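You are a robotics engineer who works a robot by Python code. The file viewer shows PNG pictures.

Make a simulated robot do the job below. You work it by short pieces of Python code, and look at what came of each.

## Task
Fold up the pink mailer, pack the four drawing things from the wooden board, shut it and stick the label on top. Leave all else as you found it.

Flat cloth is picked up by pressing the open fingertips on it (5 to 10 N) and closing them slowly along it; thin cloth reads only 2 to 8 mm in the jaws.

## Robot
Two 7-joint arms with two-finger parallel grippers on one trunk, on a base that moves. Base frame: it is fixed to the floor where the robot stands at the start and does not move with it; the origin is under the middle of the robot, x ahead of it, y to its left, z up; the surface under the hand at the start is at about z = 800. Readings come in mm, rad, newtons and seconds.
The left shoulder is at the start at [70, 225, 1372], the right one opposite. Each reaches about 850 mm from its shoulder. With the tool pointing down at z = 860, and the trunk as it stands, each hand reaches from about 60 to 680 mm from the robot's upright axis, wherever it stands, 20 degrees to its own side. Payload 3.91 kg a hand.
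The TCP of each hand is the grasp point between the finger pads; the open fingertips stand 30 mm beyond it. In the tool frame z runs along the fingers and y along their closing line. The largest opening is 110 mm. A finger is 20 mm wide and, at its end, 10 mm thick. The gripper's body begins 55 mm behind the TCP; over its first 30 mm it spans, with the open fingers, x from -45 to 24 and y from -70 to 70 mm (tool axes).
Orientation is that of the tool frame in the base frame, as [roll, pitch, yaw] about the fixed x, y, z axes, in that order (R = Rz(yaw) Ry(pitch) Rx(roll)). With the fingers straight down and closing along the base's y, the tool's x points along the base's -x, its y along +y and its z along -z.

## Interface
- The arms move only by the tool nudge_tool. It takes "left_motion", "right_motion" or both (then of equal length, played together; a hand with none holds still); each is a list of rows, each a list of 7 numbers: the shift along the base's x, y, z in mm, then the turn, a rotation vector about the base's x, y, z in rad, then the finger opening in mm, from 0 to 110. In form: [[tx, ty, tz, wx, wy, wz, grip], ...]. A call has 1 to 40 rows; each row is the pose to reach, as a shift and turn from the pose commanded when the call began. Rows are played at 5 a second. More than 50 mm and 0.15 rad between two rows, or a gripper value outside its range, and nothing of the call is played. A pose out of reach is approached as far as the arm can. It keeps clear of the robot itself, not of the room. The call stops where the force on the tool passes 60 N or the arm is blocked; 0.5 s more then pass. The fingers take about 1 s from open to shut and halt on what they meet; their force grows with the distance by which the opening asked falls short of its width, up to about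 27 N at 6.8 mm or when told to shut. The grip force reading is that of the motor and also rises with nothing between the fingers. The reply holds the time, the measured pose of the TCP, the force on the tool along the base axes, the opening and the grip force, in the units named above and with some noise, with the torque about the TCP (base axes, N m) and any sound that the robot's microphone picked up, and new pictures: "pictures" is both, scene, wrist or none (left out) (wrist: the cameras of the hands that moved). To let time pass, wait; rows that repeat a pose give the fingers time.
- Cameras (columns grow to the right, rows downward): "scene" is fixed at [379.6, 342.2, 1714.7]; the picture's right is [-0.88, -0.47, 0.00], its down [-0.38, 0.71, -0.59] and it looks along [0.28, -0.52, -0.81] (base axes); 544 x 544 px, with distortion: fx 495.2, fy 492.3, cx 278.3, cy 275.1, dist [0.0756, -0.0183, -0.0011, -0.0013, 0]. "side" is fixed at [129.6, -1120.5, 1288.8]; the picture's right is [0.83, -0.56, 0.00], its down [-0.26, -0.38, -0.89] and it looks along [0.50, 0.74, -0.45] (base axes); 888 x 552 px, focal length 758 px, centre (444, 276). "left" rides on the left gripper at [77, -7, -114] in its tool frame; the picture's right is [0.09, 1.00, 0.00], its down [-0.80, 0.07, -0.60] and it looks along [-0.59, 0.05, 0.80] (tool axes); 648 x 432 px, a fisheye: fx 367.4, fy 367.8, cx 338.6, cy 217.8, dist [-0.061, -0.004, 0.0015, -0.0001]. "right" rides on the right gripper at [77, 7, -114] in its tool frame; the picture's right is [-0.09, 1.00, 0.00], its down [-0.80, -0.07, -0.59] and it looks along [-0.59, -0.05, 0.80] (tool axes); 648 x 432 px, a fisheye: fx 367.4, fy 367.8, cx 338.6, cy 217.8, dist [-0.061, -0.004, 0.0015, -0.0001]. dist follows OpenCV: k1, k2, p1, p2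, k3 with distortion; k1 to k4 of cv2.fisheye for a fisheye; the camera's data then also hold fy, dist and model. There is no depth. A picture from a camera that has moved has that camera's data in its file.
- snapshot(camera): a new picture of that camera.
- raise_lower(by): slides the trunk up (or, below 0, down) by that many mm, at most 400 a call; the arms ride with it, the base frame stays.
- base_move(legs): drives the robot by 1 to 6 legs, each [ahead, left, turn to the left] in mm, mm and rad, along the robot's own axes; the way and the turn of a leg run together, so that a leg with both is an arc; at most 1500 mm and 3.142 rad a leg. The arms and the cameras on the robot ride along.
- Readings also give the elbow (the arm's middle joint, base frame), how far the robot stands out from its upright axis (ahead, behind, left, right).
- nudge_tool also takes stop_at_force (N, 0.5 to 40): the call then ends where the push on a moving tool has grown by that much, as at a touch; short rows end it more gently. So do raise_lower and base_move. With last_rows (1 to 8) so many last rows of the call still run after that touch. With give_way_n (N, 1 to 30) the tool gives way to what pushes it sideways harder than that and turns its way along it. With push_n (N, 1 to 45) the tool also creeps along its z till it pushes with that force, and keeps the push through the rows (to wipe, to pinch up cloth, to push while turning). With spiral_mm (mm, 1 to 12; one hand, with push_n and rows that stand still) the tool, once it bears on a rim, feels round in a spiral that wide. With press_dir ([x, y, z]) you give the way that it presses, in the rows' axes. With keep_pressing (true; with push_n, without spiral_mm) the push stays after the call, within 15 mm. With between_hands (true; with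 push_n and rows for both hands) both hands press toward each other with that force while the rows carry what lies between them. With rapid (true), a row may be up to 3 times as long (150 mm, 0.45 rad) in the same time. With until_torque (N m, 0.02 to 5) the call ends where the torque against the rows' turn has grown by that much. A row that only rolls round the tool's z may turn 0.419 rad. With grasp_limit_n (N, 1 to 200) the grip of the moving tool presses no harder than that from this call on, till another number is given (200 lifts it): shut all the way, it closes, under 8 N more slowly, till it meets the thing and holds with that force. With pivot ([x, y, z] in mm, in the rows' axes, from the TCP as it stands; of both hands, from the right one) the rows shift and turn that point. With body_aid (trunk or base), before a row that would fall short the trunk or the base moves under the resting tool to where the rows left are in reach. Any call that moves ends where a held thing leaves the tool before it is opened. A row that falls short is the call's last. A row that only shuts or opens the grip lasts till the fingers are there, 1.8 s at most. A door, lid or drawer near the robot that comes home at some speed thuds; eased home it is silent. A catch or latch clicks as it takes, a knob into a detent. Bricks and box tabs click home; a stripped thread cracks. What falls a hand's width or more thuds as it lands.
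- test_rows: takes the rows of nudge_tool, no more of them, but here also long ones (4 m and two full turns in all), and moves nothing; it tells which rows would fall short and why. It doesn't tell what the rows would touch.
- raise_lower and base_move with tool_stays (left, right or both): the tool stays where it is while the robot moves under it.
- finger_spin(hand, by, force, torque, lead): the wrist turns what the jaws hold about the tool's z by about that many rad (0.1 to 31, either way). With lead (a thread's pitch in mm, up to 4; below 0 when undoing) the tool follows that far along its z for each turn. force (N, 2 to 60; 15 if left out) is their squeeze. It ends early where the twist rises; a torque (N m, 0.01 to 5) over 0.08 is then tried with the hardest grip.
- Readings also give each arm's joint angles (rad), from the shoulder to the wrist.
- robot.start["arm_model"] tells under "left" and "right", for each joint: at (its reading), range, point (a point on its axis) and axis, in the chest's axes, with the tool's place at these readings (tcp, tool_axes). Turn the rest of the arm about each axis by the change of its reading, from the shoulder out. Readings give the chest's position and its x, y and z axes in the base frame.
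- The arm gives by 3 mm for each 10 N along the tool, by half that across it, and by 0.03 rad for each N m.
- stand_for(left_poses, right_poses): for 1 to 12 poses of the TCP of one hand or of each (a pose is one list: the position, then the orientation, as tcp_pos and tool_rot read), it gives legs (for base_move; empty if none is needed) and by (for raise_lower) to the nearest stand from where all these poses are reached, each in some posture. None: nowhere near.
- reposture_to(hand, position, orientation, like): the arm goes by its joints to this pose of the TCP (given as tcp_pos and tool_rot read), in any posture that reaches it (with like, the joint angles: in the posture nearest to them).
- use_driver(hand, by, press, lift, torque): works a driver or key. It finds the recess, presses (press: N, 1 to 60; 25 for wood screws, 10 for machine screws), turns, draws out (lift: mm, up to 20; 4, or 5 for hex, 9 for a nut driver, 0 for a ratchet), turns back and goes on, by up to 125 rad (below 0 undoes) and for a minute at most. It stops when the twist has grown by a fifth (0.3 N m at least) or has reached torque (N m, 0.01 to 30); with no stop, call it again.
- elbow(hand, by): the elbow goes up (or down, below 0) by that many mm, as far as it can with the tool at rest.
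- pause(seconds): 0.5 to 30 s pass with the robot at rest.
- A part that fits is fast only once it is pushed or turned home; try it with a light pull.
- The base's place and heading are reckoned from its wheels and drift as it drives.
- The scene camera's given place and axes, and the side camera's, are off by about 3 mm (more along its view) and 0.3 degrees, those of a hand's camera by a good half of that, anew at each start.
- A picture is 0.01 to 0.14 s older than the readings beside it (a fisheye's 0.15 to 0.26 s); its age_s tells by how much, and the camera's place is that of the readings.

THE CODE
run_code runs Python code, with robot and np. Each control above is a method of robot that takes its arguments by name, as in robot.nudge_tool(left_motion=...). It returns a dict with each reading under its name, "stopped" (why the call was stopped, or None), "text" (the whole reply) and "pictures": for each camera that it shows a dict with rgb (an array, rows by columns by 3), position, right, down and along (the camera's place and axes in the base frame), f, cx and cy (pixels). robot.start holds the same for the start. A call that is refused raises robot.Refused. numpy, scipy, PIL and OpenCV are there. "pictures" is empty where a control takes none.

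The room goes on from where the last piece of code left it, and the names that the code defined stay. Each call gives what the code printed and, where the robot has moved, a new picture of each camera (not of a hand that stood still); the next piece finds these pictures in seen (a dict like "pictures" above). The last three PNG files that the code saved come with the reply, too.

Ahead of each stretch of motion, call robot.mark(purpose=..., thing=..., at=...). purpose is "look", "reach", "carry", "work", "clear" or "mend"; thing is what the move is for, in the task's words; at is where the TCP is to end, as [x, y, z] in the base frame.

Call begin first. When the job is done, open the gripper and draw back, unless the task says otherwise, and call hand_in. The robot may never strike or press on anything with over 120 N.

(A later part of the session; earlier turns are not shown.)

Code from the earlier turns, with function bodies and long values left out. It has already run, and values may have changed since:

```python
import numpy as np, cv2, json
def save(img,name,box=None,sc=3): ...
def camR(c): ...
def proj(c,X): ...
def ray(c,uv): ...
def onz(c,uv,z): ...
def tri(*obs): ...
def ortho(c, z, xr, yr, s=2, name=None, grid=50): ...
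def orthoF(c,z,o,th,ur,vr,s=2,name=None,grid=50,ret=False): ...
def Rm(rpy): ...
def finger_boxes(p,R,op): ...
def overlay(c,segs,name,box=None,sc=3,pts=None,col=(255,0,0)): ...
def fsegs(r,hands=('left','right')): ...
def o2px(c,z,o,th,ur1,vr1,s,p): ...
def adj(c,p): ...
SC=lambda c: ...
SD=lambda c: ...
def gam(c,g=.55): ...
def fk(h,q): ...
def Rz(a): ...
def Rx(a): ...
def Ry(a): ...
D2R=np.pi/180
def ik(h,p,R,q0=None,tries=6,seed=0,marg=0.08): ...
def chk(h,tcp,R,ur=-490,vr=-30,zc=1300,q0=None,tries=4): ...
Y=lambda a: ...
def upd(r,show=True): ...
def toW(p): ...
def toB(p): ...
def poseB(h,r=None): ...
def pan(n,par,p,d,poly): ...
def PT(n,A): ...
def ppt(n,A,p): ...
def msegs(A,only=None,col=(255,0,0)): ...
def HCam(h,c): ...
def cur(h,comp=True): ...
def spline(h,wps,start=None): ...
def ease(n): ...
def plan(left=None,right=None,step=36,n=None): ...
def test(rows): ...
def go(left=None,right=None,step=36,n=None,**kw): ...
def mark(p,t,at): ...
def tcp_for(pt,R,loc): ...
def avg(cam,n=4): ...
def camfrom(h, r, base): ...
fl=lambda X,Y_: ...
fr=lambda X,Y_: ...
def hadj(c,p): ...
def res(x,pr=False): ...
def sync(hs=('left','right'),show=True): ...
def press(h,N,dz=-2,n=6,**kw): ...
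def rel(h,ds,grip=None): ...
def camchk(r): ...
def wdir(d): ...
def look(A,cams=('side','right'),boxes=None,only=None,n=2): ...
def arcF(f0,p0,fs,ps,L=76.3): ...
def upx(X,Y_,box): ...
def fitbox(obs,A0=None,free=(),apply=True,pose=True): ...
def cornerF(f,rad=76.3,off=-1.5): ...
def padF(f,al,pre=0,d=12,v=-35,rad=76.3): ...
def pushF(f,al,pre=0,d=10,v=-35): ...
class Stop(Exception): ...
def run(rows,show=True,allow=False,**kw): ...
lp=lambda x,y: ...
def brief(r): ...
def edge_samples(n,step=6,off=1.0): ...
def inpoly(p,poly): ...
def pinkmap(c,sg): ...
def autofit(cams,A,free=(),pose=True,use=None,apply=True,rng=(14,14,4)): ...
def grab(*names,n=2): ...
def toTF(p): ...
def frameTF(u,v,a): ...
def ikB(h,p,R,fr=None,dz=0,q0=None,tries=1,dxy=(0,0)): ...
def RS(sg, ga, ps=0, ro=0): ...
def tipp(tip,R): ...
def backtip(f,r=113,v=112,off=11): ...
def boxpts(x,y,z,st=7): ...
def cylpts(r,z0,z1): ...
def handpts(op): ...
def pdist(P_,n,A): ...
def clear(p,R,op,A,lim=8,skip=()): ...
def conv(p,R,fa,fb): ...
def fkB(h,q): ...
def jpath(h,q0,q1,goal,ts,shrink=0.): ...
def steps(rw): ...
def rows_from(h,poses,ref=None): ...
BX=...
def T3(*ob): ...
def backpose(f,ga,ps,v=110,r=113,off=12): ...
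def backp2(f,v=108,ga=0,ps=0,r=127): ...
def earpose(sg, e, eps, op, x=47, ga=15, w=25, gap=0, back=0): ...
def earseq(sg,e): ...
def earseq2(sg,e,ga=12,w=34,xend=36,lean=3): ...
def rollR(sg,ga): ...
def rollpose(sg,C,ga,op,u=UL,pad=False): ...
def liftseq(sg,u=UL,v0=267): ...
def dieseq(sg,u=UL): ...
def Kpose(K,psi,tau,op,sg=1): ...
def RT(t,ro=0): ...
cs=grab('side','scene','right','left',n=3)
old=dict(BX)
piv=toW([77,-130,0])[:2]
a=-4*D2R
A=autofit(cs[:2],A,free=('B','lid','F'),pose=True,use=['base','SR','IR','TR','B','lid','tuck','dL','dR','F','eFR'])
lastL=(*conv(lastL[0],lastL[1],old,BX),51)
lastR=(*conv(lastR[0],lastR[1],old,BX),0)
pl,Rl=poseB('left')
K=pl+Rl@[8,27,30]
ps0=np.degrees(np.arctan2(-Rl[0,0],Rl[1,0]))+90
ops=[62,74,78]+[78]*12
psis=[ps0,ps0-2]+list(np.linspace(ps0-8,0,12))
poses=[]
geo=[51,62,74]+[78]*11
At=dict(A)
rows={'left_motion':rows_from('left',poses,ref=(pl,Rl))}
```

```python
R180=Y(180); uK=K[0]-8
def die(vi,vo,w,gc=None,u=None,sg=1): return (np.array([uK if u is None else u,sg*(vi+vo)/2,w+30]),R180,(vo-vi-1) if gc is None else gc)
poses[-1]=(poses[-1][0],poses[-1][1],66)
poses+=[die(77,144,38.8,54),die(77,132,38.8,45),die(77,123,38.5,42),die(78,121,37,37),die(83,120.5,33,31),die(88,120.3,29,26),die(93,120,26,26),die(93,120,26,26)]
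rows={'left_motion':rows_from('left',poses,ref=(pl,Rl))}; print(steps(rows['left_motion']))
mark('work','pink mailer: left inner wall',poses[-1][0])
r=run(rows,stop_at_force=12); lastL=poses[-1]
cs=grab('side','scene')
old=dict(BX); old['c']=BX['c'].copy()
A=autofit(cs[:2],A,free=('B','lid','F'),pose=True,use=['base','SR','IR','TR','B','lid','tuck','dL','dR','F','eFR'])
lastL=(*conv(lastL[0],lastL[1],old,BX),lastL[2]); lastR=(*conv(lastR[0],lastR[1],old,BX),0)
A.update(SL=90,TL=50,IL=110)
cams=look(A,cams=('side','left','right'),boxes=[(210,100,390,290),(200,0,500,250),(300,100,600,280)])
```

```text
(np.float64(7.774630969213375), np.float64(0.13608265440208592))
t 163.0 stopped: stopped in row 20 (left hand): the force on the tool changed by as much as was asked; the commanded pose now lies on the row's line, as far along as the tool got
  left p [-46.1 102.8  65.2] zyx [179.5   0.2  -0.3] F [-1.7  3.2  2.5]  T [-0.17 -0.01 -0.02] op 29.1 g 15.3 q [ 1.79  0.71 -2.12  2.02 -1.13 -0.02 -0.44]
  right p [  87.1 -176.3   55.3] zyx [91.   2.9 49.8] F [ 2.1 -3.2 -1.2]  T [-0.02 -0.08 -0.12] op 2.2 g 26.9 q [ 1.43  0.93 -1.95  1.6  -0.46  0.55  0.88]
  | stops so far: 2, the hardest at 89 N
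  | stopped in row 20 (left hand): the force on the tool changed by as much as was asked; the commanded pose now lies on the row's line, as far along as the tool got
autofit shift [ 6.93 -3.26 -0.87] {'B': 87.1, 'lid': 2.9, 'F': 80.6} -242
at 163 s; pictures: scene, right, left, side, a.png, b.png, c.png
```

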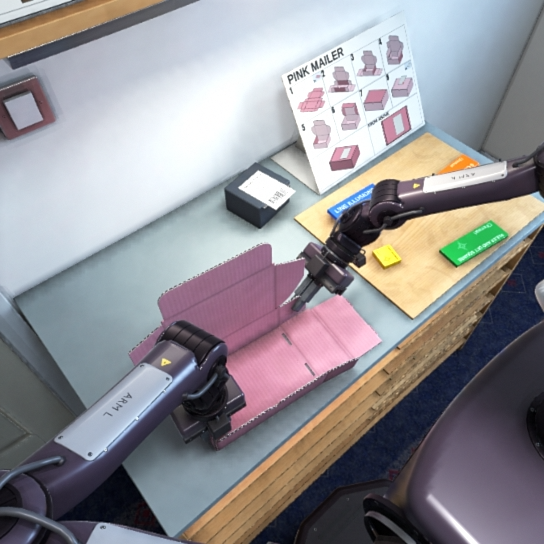

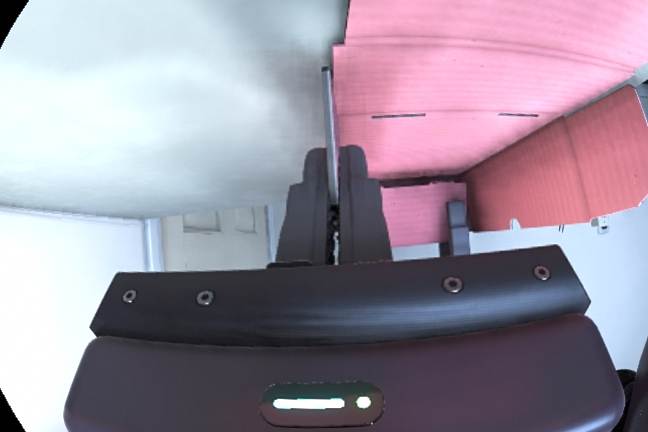

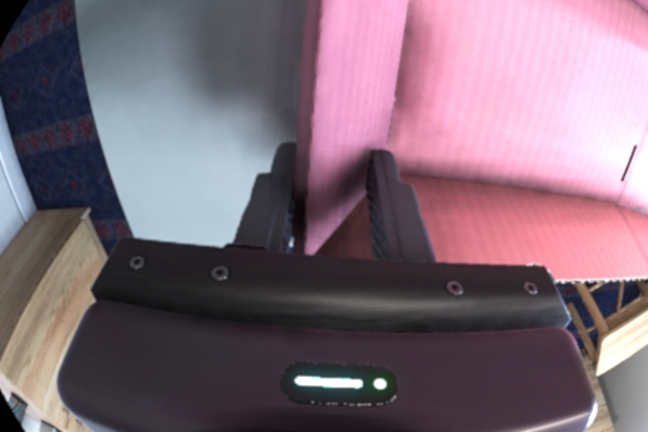

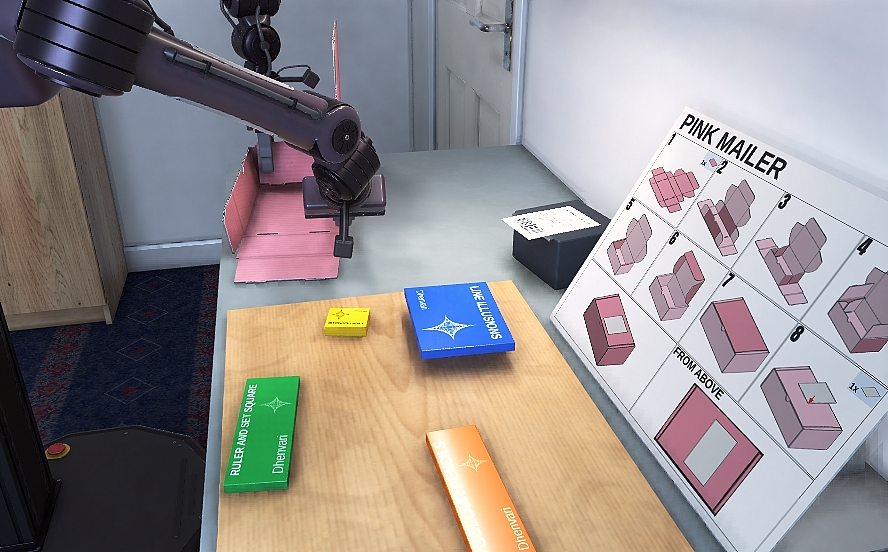

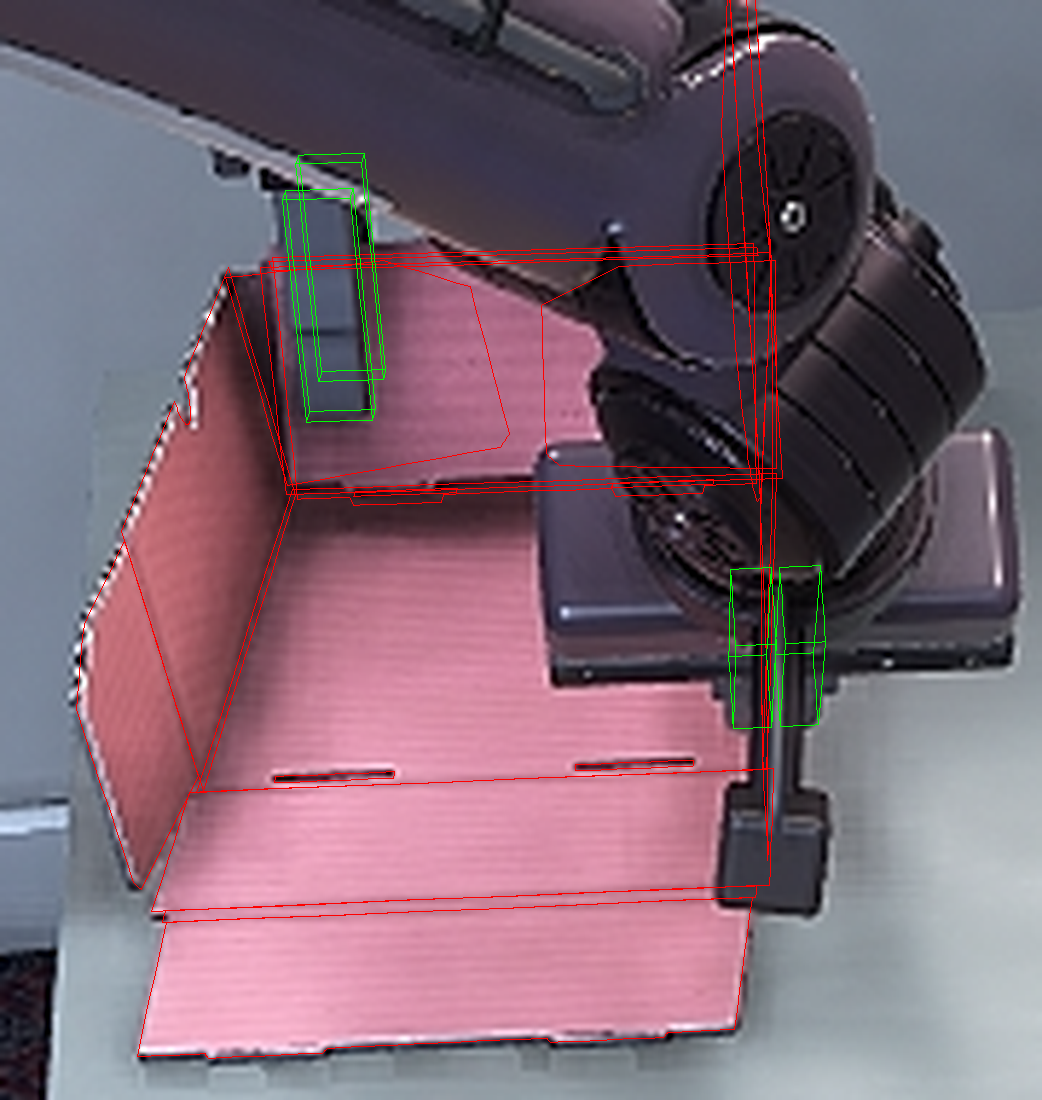

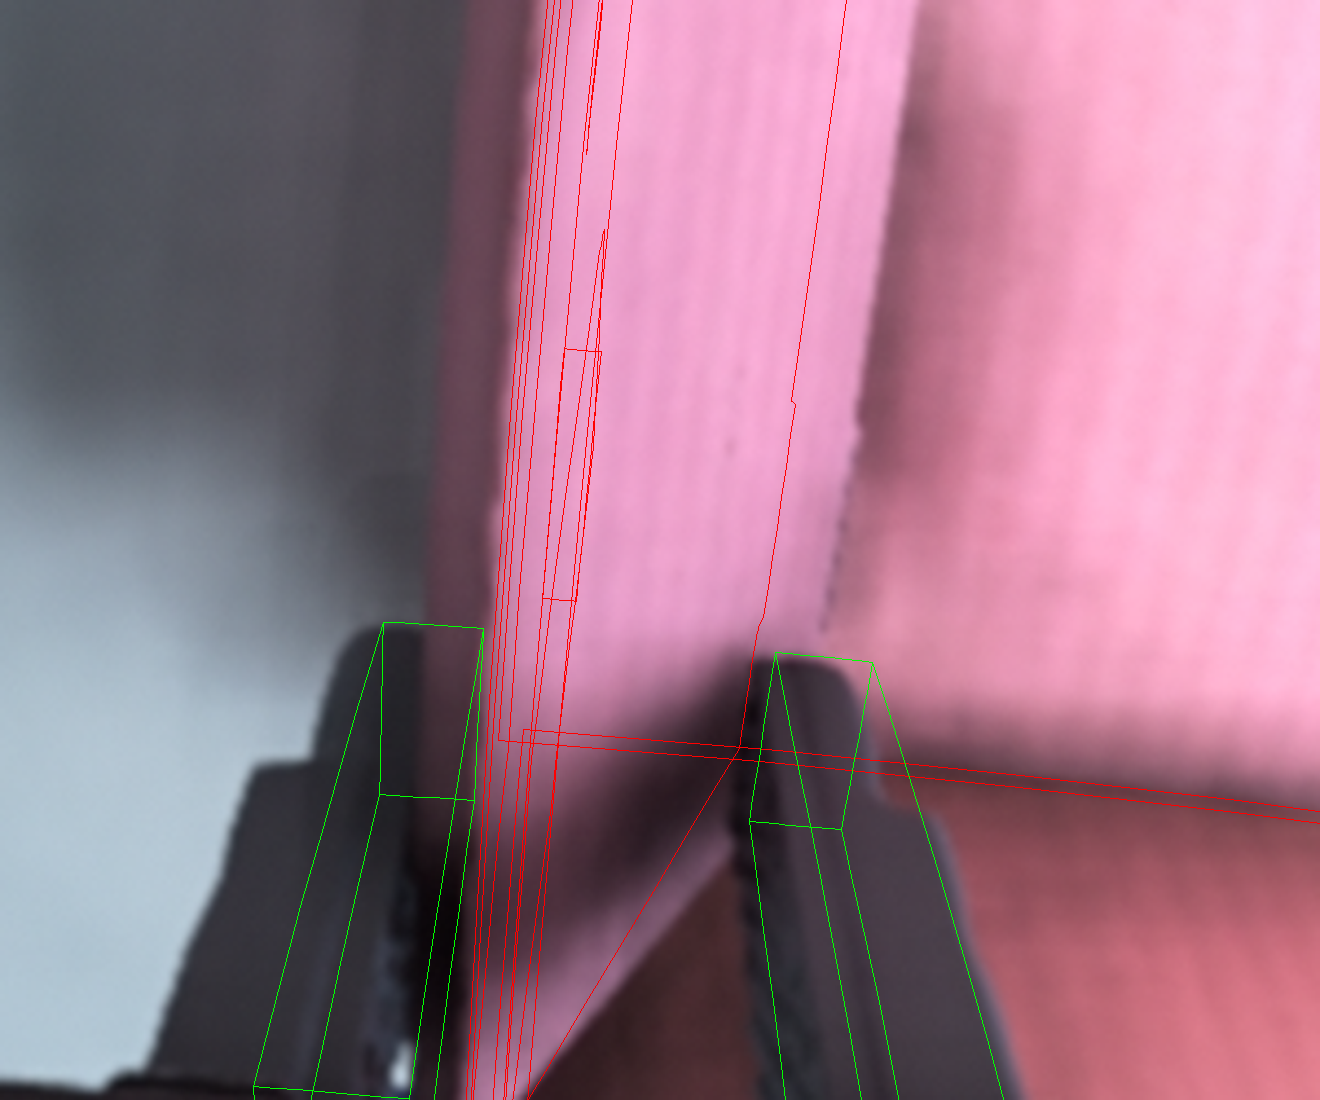

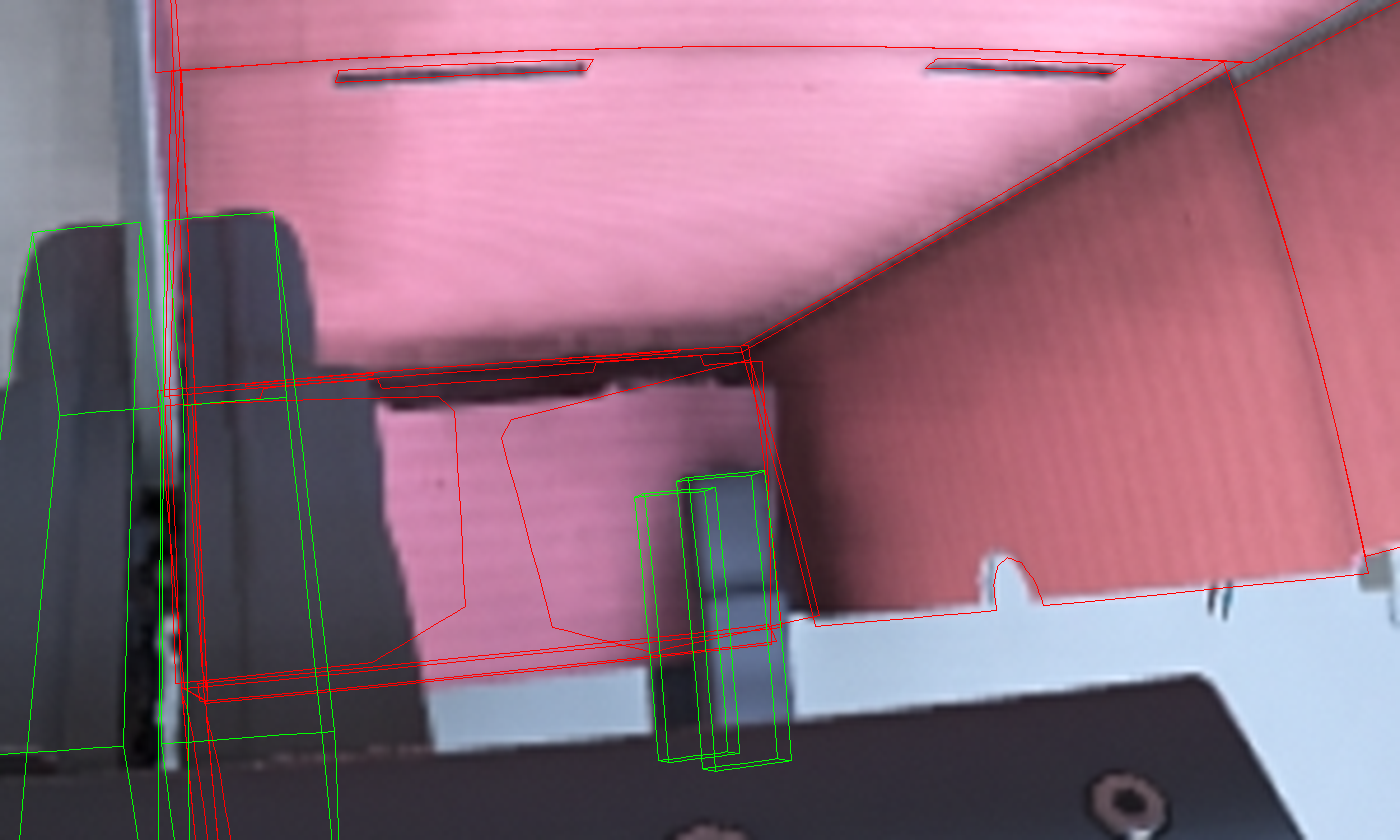

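```python
print(poseB('left')[0],poseB('right')[0])
mark('work','pink mailer: left inner wall',poseB('left')[0]+[0,3,0])
rows=rel('left',[(0,0,0),(0,1,0),(0,2,0),(0,3,0),(0,3,0),(0,3,0)],grip=14)
r=run(rows)
cs=grab('side','scene')
autofit(cs[:2],A,free=('B','lid','F'),pose=True,use=['base','SR','IR','TR','B','lid','tuck','dL','dR','F','eFR'],apply=False)
cams=look(A,cams=('side','left','right'),boxes=[(210,100,390,290),(200,0,500,250),(300,100,600,280)])
```

```text
[-54.62 105.24  65.17] [  82.84 -171.84   55.27]
t 165.1 stopped: None
  left p [-55.6 109.7  65.9] zyx [-179.6    0.3    0.1] F [-1.8  5.   2. ] Fm [-2.72  4.21  2.13] T [-0.02 -0.09  0.06] op 16.6 g 9.0 q [ 1.79  0.71 -2.13  2.02 -1.13 -0.02 -0.44]
  right p [  83.6 -175.5   55.1] zyx [91.5  3.5 49.7] F [ 2.5 -4.9  0.4] Fm [ 2.64 -4.75 -0.42] T [ 0.05 -0.09 -0.14] op 2.2 g 26.9 q [ 1.43  0.93 -1.95  1.6  -0.46  0.54  0.88]
  | stops so far: 2, the hardest at 89 N
autofit shift [ 0.19 -1.71  0.51] {'B': 87.8, 'lid': 2.2, 'F': 81.4} -230
at 165 s; pictures: scene, left, side, a.png, b.png, c.png
```

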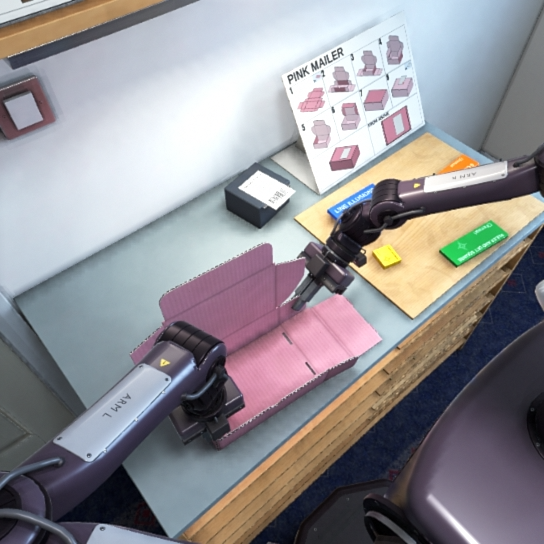

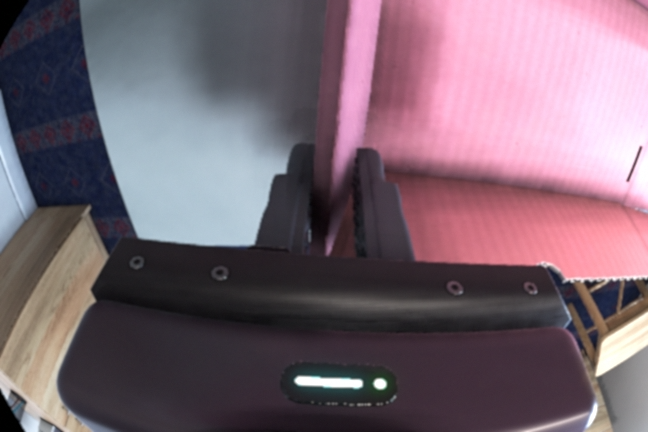

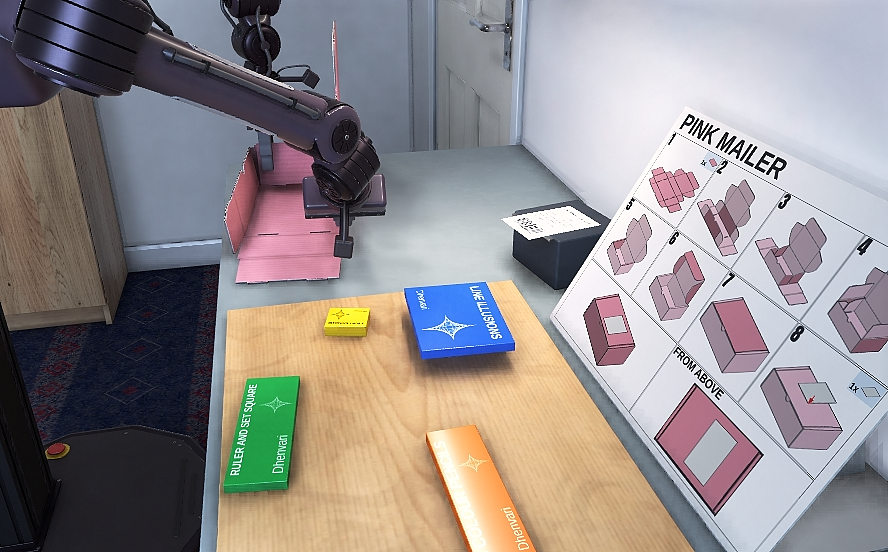

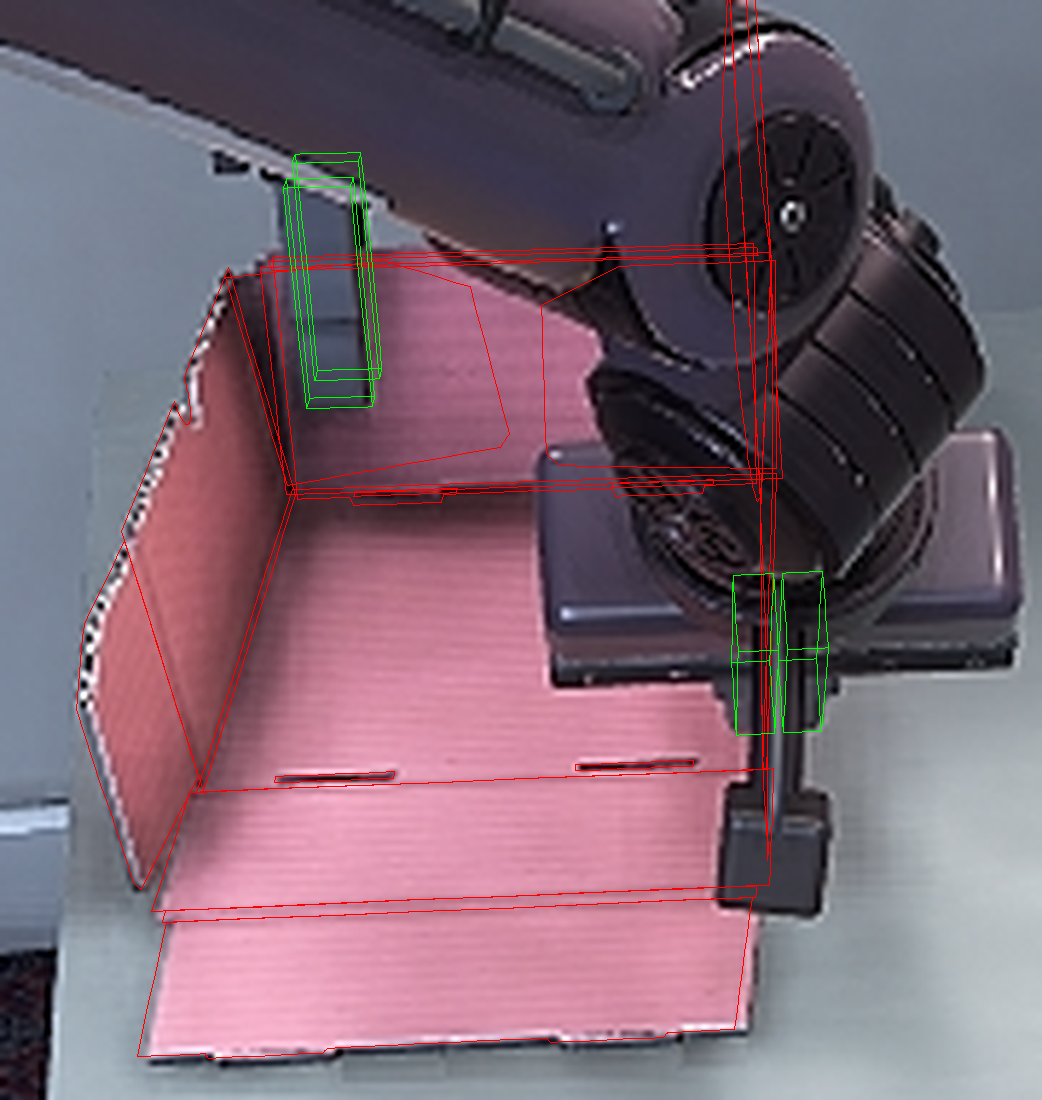

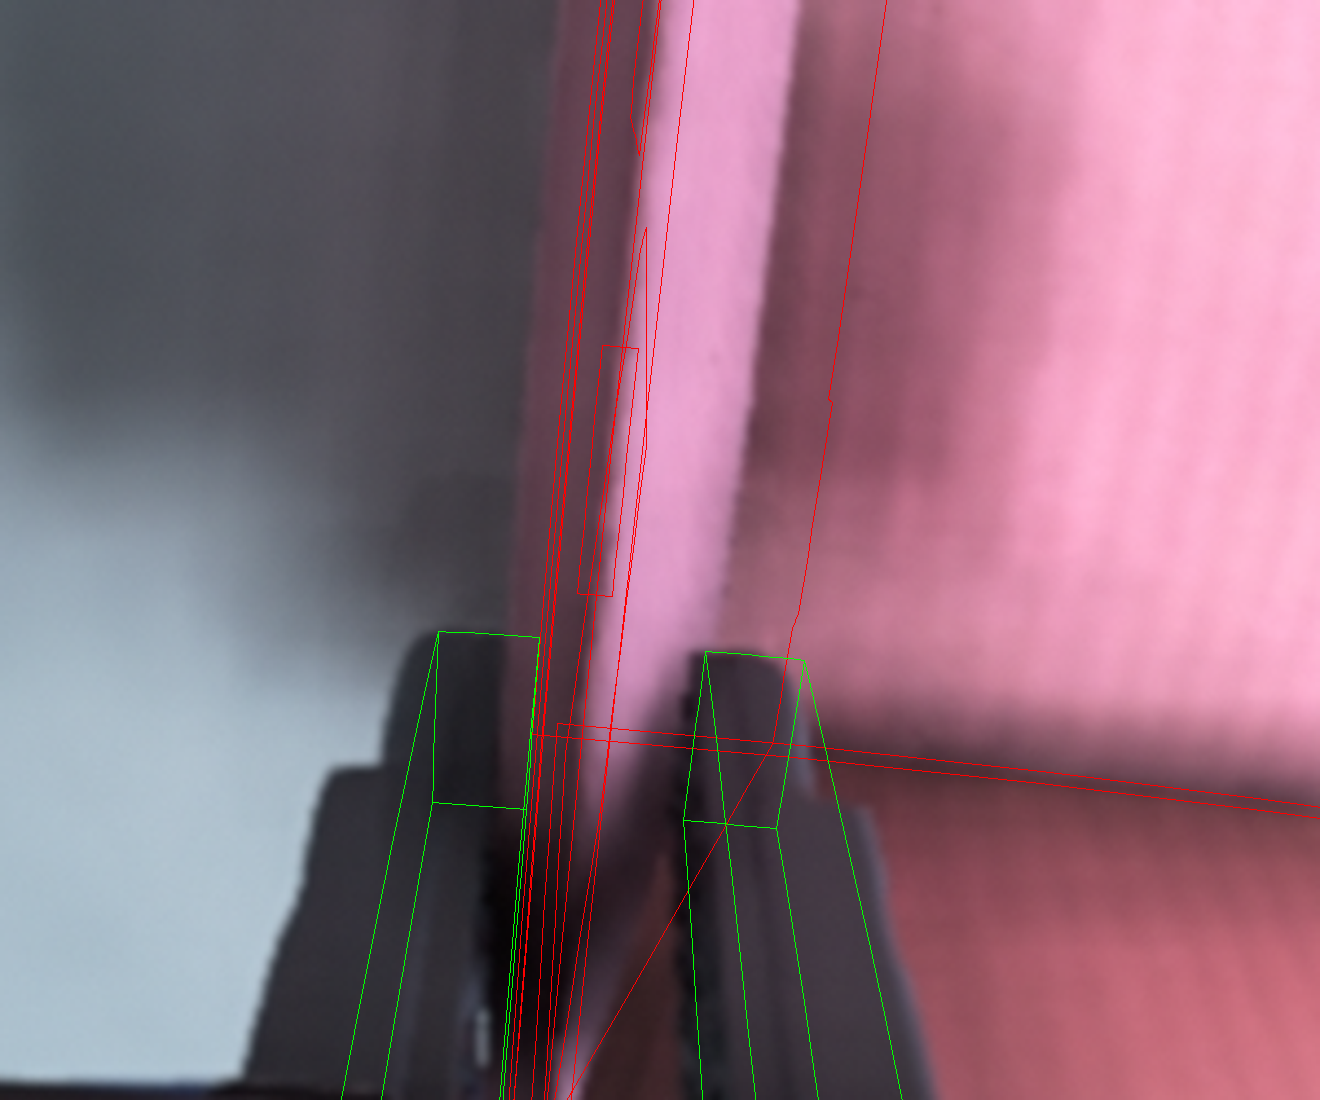

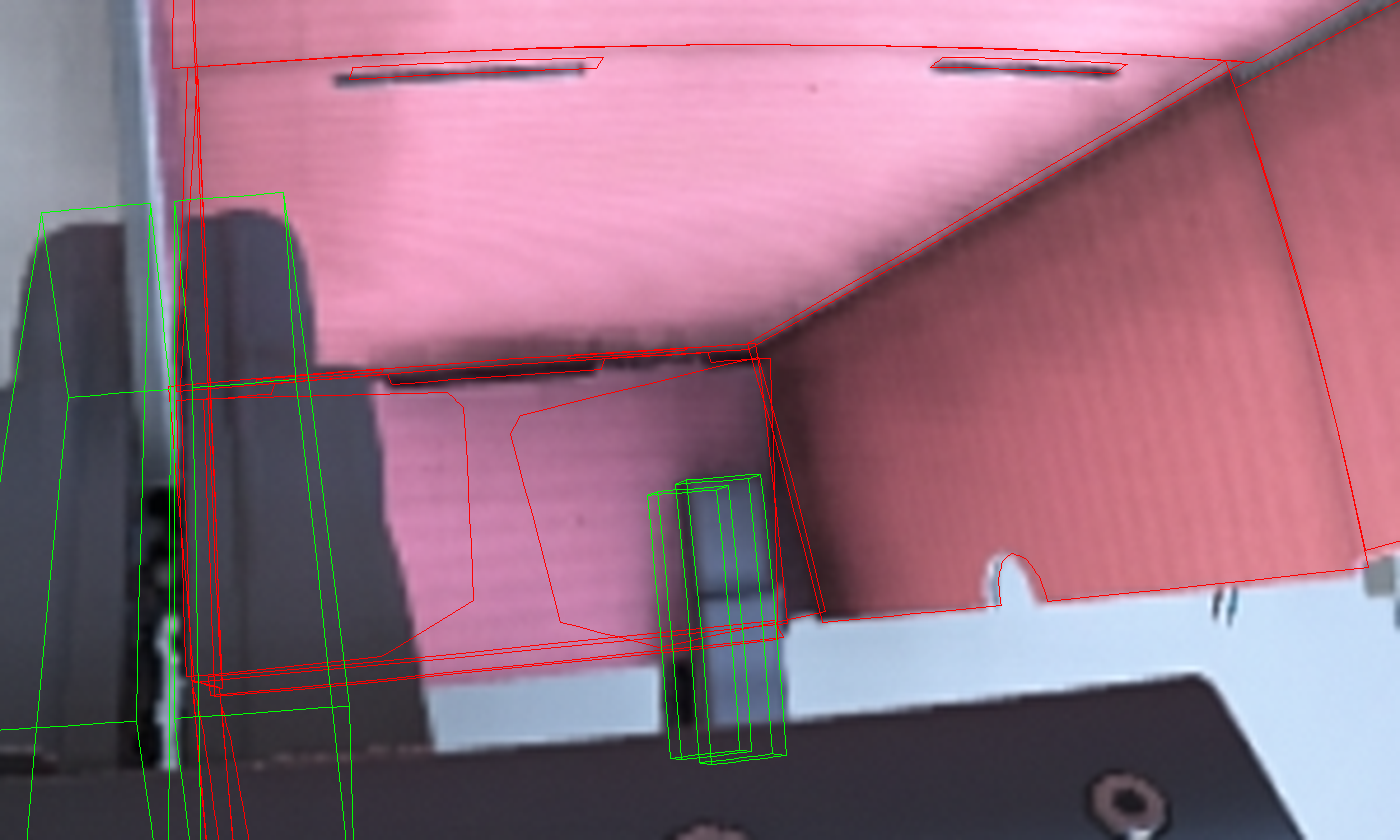

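```python
mark('work','pink mailer: left inner wall',poseB('left')[0]+[0,4,0])
rows=rel('left',[(0,2,0),(0,3.5,0),(0,4.5,0),(0,4.5,0),(0,4.5,0)],grip=0)
r=run(rows)
cs=grab('side','scene')
old=dict(BX); old['c']=BX['c'].copy()
A=autofit(cs[:2],A,free=('B','lid','F'),pose=True,use=['base','SR','IR','TR','B','lid','tuck','dL','dR','F','eFR'])
A.update(TL=65,IL=115)
print(poseB('left')[0],poseB('right')[0])
cs=grab('side','left','right',n=3)
save(cs[0]['rgb'],'a.png',(230,125,350,205),11); save(cs[1]['rgb'],'b.png',(240,0,440,260),4.2); overlay(cs[2],msegs(A,['SL','TL','IL','F','base']),'c.png',(360,160,500,260),10)
```

```text
t 166.4 stopped: None
  left p [-53.9 113.8  66.3] zyx [-179.4    0.5    0. ] F [-3.8  4.7  0.6] Fm [-2.03  3.85  0.77] T [-0.08 -0.03  0.04] op 8.4 g 27.0 q [ 1.8   0.73 -2.13  2.01 -1.13 -0.01 -0.45]
  right p [  84.  -174.4   55.4] zyx [91.5  3.6 49.7] F [ 3.4 -4.8  0.7] Fm [ 2.05 -3.68  0.14] T [ 0.   -0.07 -0.17] op 2.2 g 26.9 q [ 1.43  0.93 -1.95  1.6  -0.46  0.54  0.88]
  | stops so far: 2, the hardest at 89 N
autofit shift [ 0.06 -1.13  0.49] {'B': 87.1, 'lid': 3.1, 'F': 82.0} -229
[-52.99 115.39  66.27] [  82.45 -173.99   55.37]
at 167 s; pictures: scene, left, side, a.png, b.png, c.png
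```

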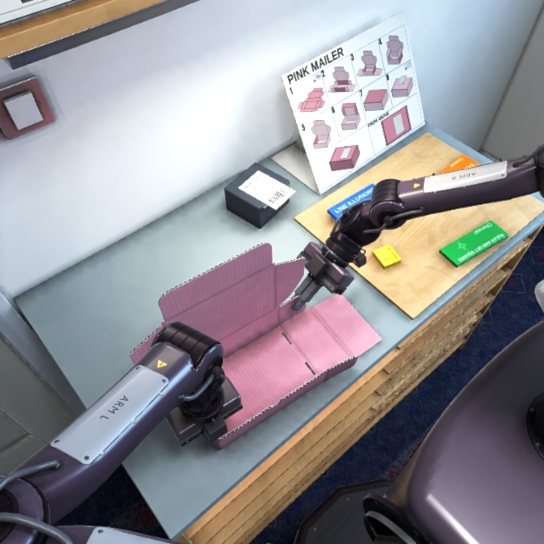

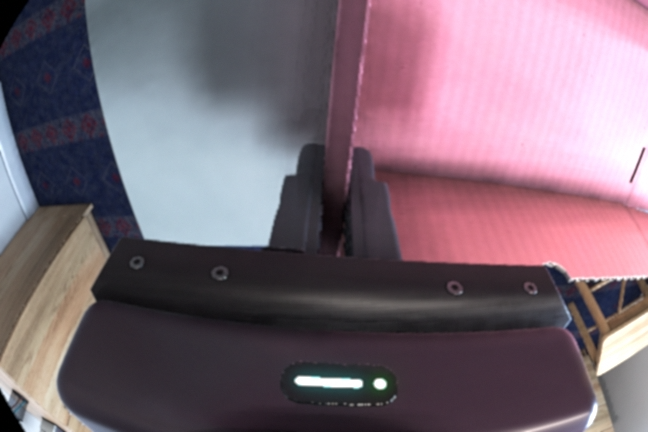

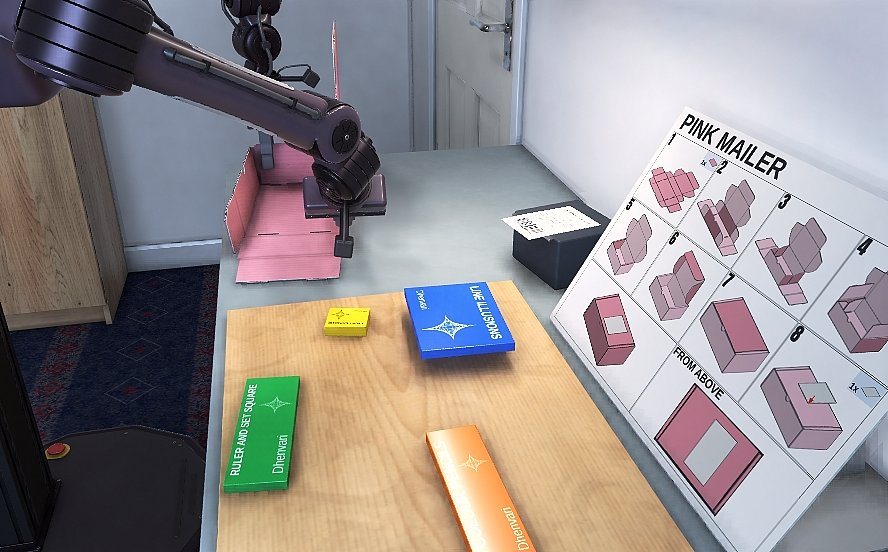

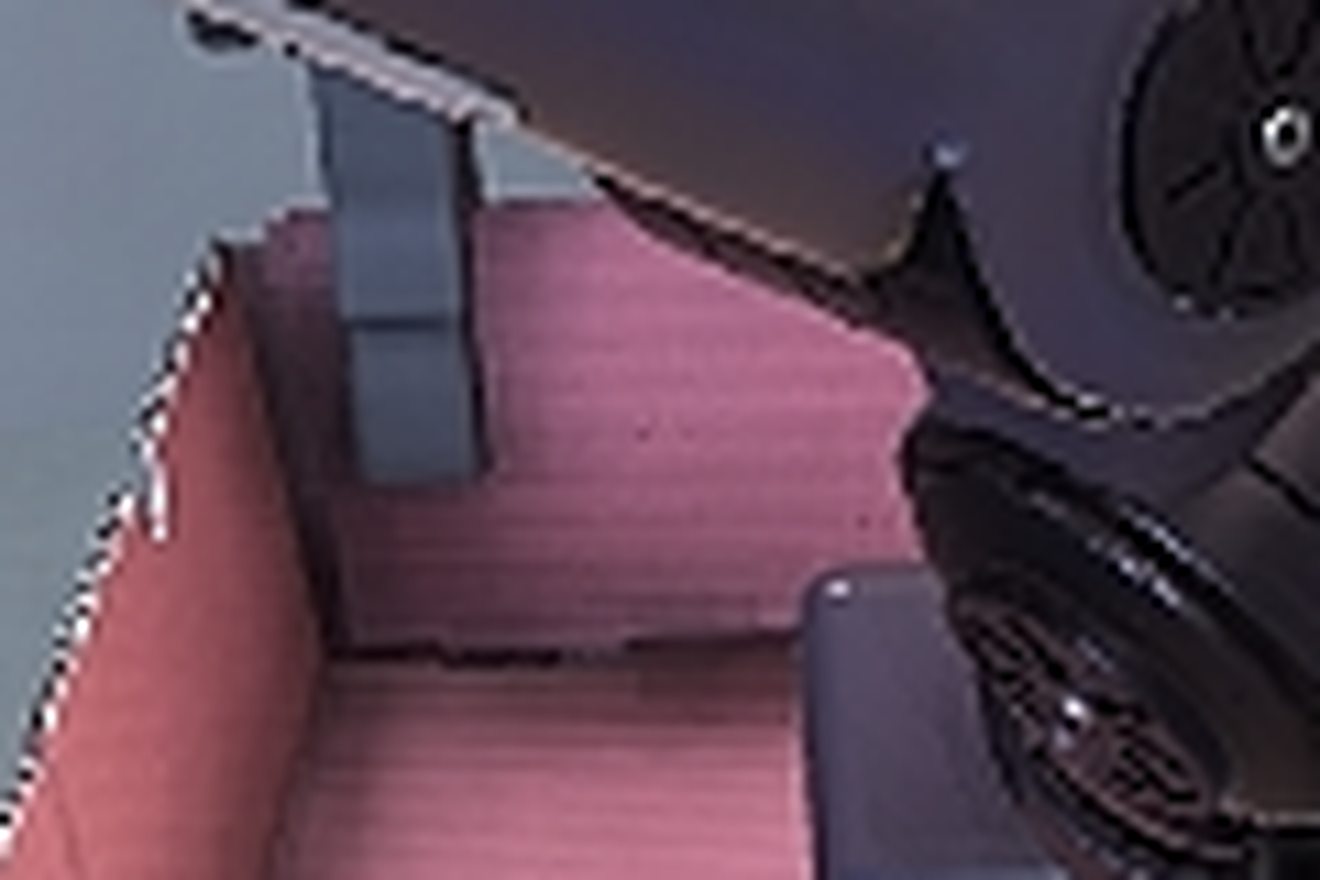

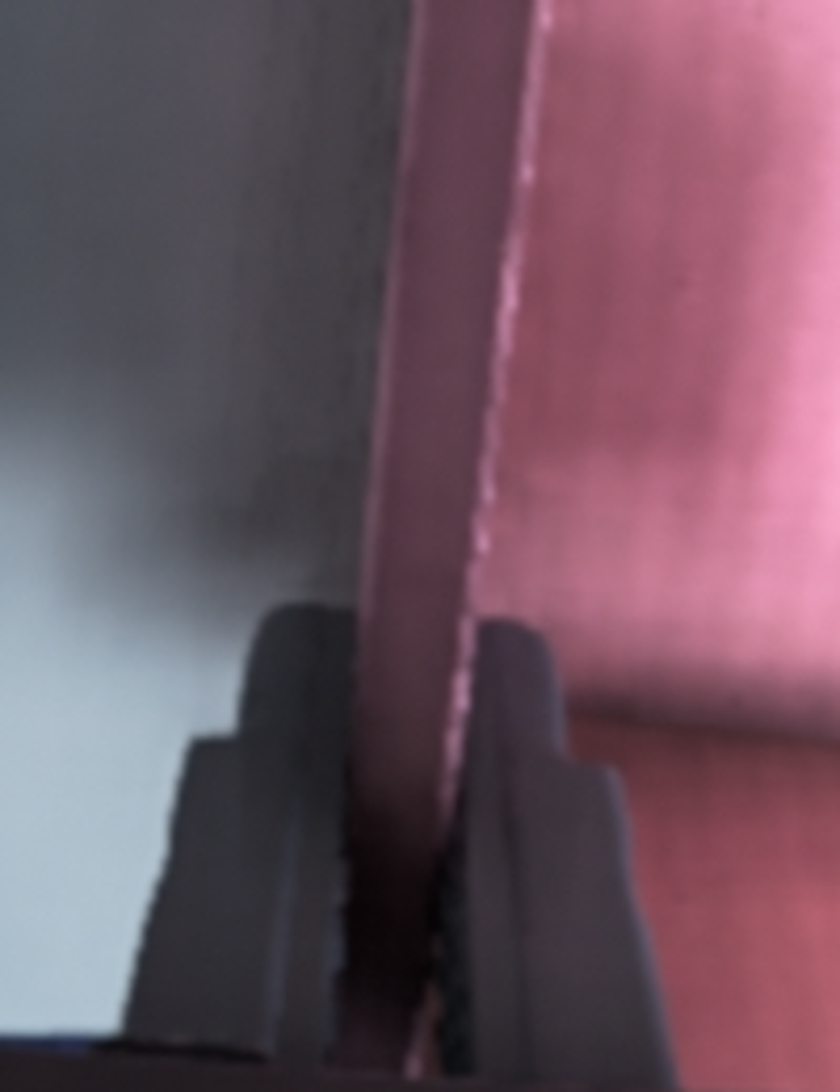

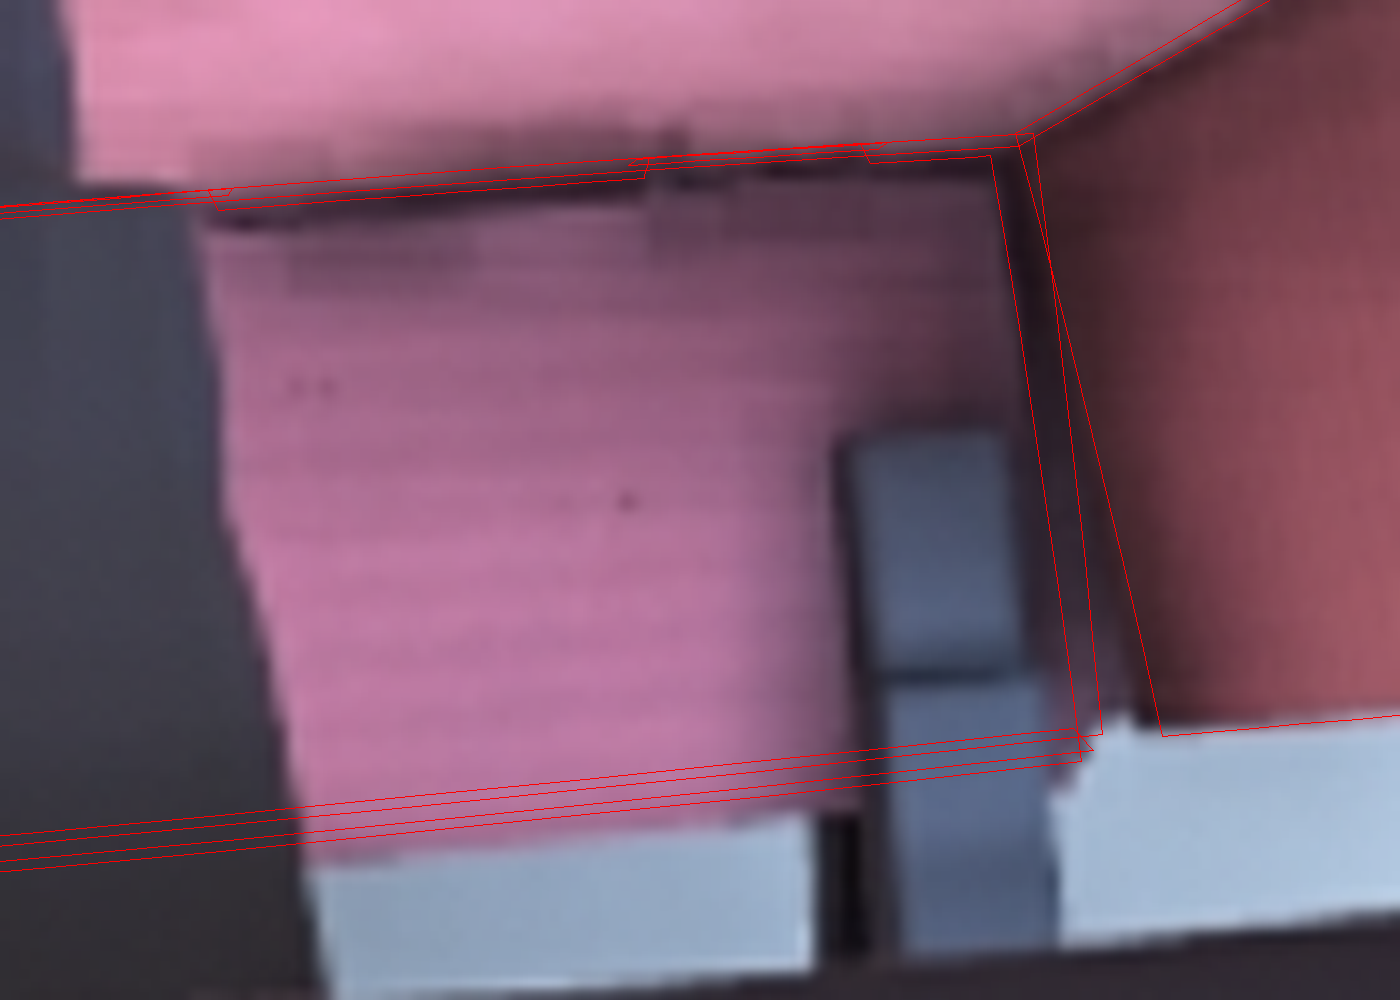

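```python
def hh(pa,Ra,ga,pb,Rb,gb):
    from scipy.spatial import cKDTree
    best=(1e9,)
    Hb={k:v@Rb.T+pb for k,v in handpts(gb).items()}; T={k:cKDTree(v) for k,v in Hb.items()}
    for k,v in handpts(ga).items():
        P_=v@Ra.T+pa
        for kb,t_ in T.items():
            d=t_.query(P_)[0].min()
            if d<best[0]: best=(round(float(d),1),k,kb)
    return best
A.update(TL=50,IL=130,eFL=90)
pr,Rr=poseB('right'); pl,Rl=poseB('left')
R60=RT(60); UP=14
def toppose(v,w): return (tcp_for((UP,v,w),R60,(9,0,29)),R60,0)
wr=[(pr-2*Rr[:,2],Rr,30),(pr-50*Rr[:,2],Rr,36),(np.array([45,-232,112.]),RT(53),16),(np.array([UP,-170,122.]),RT(56),0),(np.array([UP,-40,122.]),R60,0),toppose(108,96),toppose(114,86)]
f,L=spline('right',wr,start=(pr,Rr)); q=None
for t_ in np.linspace(0.05,1,14):
    p,R,g=f(t_); e_,q,P_=ikB('right',p,R,q0=q); print(p.round(0),round(g),round(e_,1),clear(p,R,g,A,lim=12),hh(p,R,g,pl,Rl,8.4),np.round(q,2),P_[3].round(0))
p,R,g=toppose(113,72); print(clear(p,R,g,A,lim=12),hh(p,R,g,pl,Rl,8.4))
poses=[f(t_) for t_ in ease(18)]
rows={'right_motion':rows_from('right',poses,ref=cur('right'))}; print(steps(rows['right_motion'])); t=test(rows)
```

```text
[  83. -175.   56.] 20 0.0 [('f+', 'eBR', 7.6), ('f-', 'eBR', 9.3)] (239.5, 'f+', 'body') [ 1.02  0.93 -1.33  1.55 -0.86  0.42  0.64] [-145. -527.  313.]
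[  84. -190.   68.] 33 0.0 [] (247.7, 'f+', 'body') [ 1.02  0.97 -1.3   1.56 -0.9   0.44  0.62] [-151. -535.  318.]
[  83. -217.   93.] 32 0.0 [] (267.3, 'f+', 'body') [ 1.04  1.06 -1.28  1.61 -0.92  0.49  0.63] [-165. -552.  334.]
[  50. -231.  110.] 19 0.0 [] (271.3, 'f+', 'body') [ 0.89  1.21 -1.14  1.79 -0.86  0.48  0.68] [-205. -579.  339.]
[  29. -217.  118.] 10 0.0 [] (253.2, 'f+', 'body') [ 0.77  1.24 -1.04  1.9  -0.81  0.45  0.73] [-219. -585.  338.]
[  15. -178.  122.] 2 0.0 [] (212.7, 'f+', 'body') [ 0.73  1.19 -1.01  1.96 -0.78  0.36  0.79] [-214. -578.  323.]
[  14. -145.  122.] 0 0.0 [('body', 'dR', 10.8)] (179.4, 'f+', 'body') [ 0.74  1.1  -1.02  1.96 -0.77  0.3   0.82] [-199. -564.  307.]
[  14. -110.  122.] 0 0.0 [('body', 'dR', 10.2)] (145.3, 'f+', 'body') [ 0.75  1.01 -1.03  1.95 -0.77  0.23  0.84] [-184. -547.  291.]
[ 14. -75. 122.] 0 0.0 [('body', 'lid', 11.9), ('body', 'dR', 10.4)] (111.0, 'f+', 'body') [ 0.76  0.91 -1.05  1.92 -0.76  0.17  0.85] [-169. -527.  275.]
[ 14. -40. 122.] 0 0.0 [('body', 'lid', 11.6), ('body', 'dR', 11.1)] (78.0, 'f+', 'body') [ 0.77  0.81 -1.07  1.88 -0.74  0.11  0.86] [-155. -504.  261.]
[ 14.  -2. 122.] 0 0.0 [('body', 'lid', 11.6)] (46.7, 'f+', 'body') [ 0.8   0.7  -1.1   1.83 -0.75  0.04  0.87] [-139. -476.  250.]
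[ 14.  36. 121.] 0 0.0 [('body', 'lid', 11.6), ('j6', 'dR', 11.4)] (31.3, 'f+', 'body') [ 0.83  0.59 -1.13  1.77 -0.74 -0.01  0.88] [-124. -445.  241.]
[ 14.  70. 120.] 0 0.0 [('body', 'lid', 11.6), ('j6', 'lid', 10.6), ('j6', 'tuck', 11.5)] (27.9, 'f+', 'body') [ 0.85  0.48 -1.15  1.7  -0.73 -0.06  0.88] [-114. -416.  236.]
[ 14.  93. 108.] 0 0.0 [('f+', 'SL', 11.5), ('f+', 'TL', 5.6), ('f+', 'IL', 6.7), ('f-', 'SL', 11.5), ('f-', 'TL', 5.6), ('f-', 'IL', 6.7), ('body', 'lid', 11.6), ('j6', 'lid', 10.7)] (5.4, 'body', 'body') [ 0.84  0.41 -1.17  1.62 -0.71 -0.08  0.85] [-112. -395.  228.]
[('f+', 'eBL', 7.1), ('f+', 'SL', 1.6), ('f+', 'TL', -0.1), ('f+', 'IL', -1.1), ('f-', 'eBL', 2.4), ('f-', 'SL', 1.6), ('f-', 'TL', -0.1), ('f-', 'IL', -1.1), ('body', 'lid', 11.7), ('j6', 'lid', 10.7)] (6.2, 'body', 'body')
(np.float64(33.368394582017096), np.float64(0.04646606005830613))
every row is in reach
at 167 s; pictures: scene, side
```

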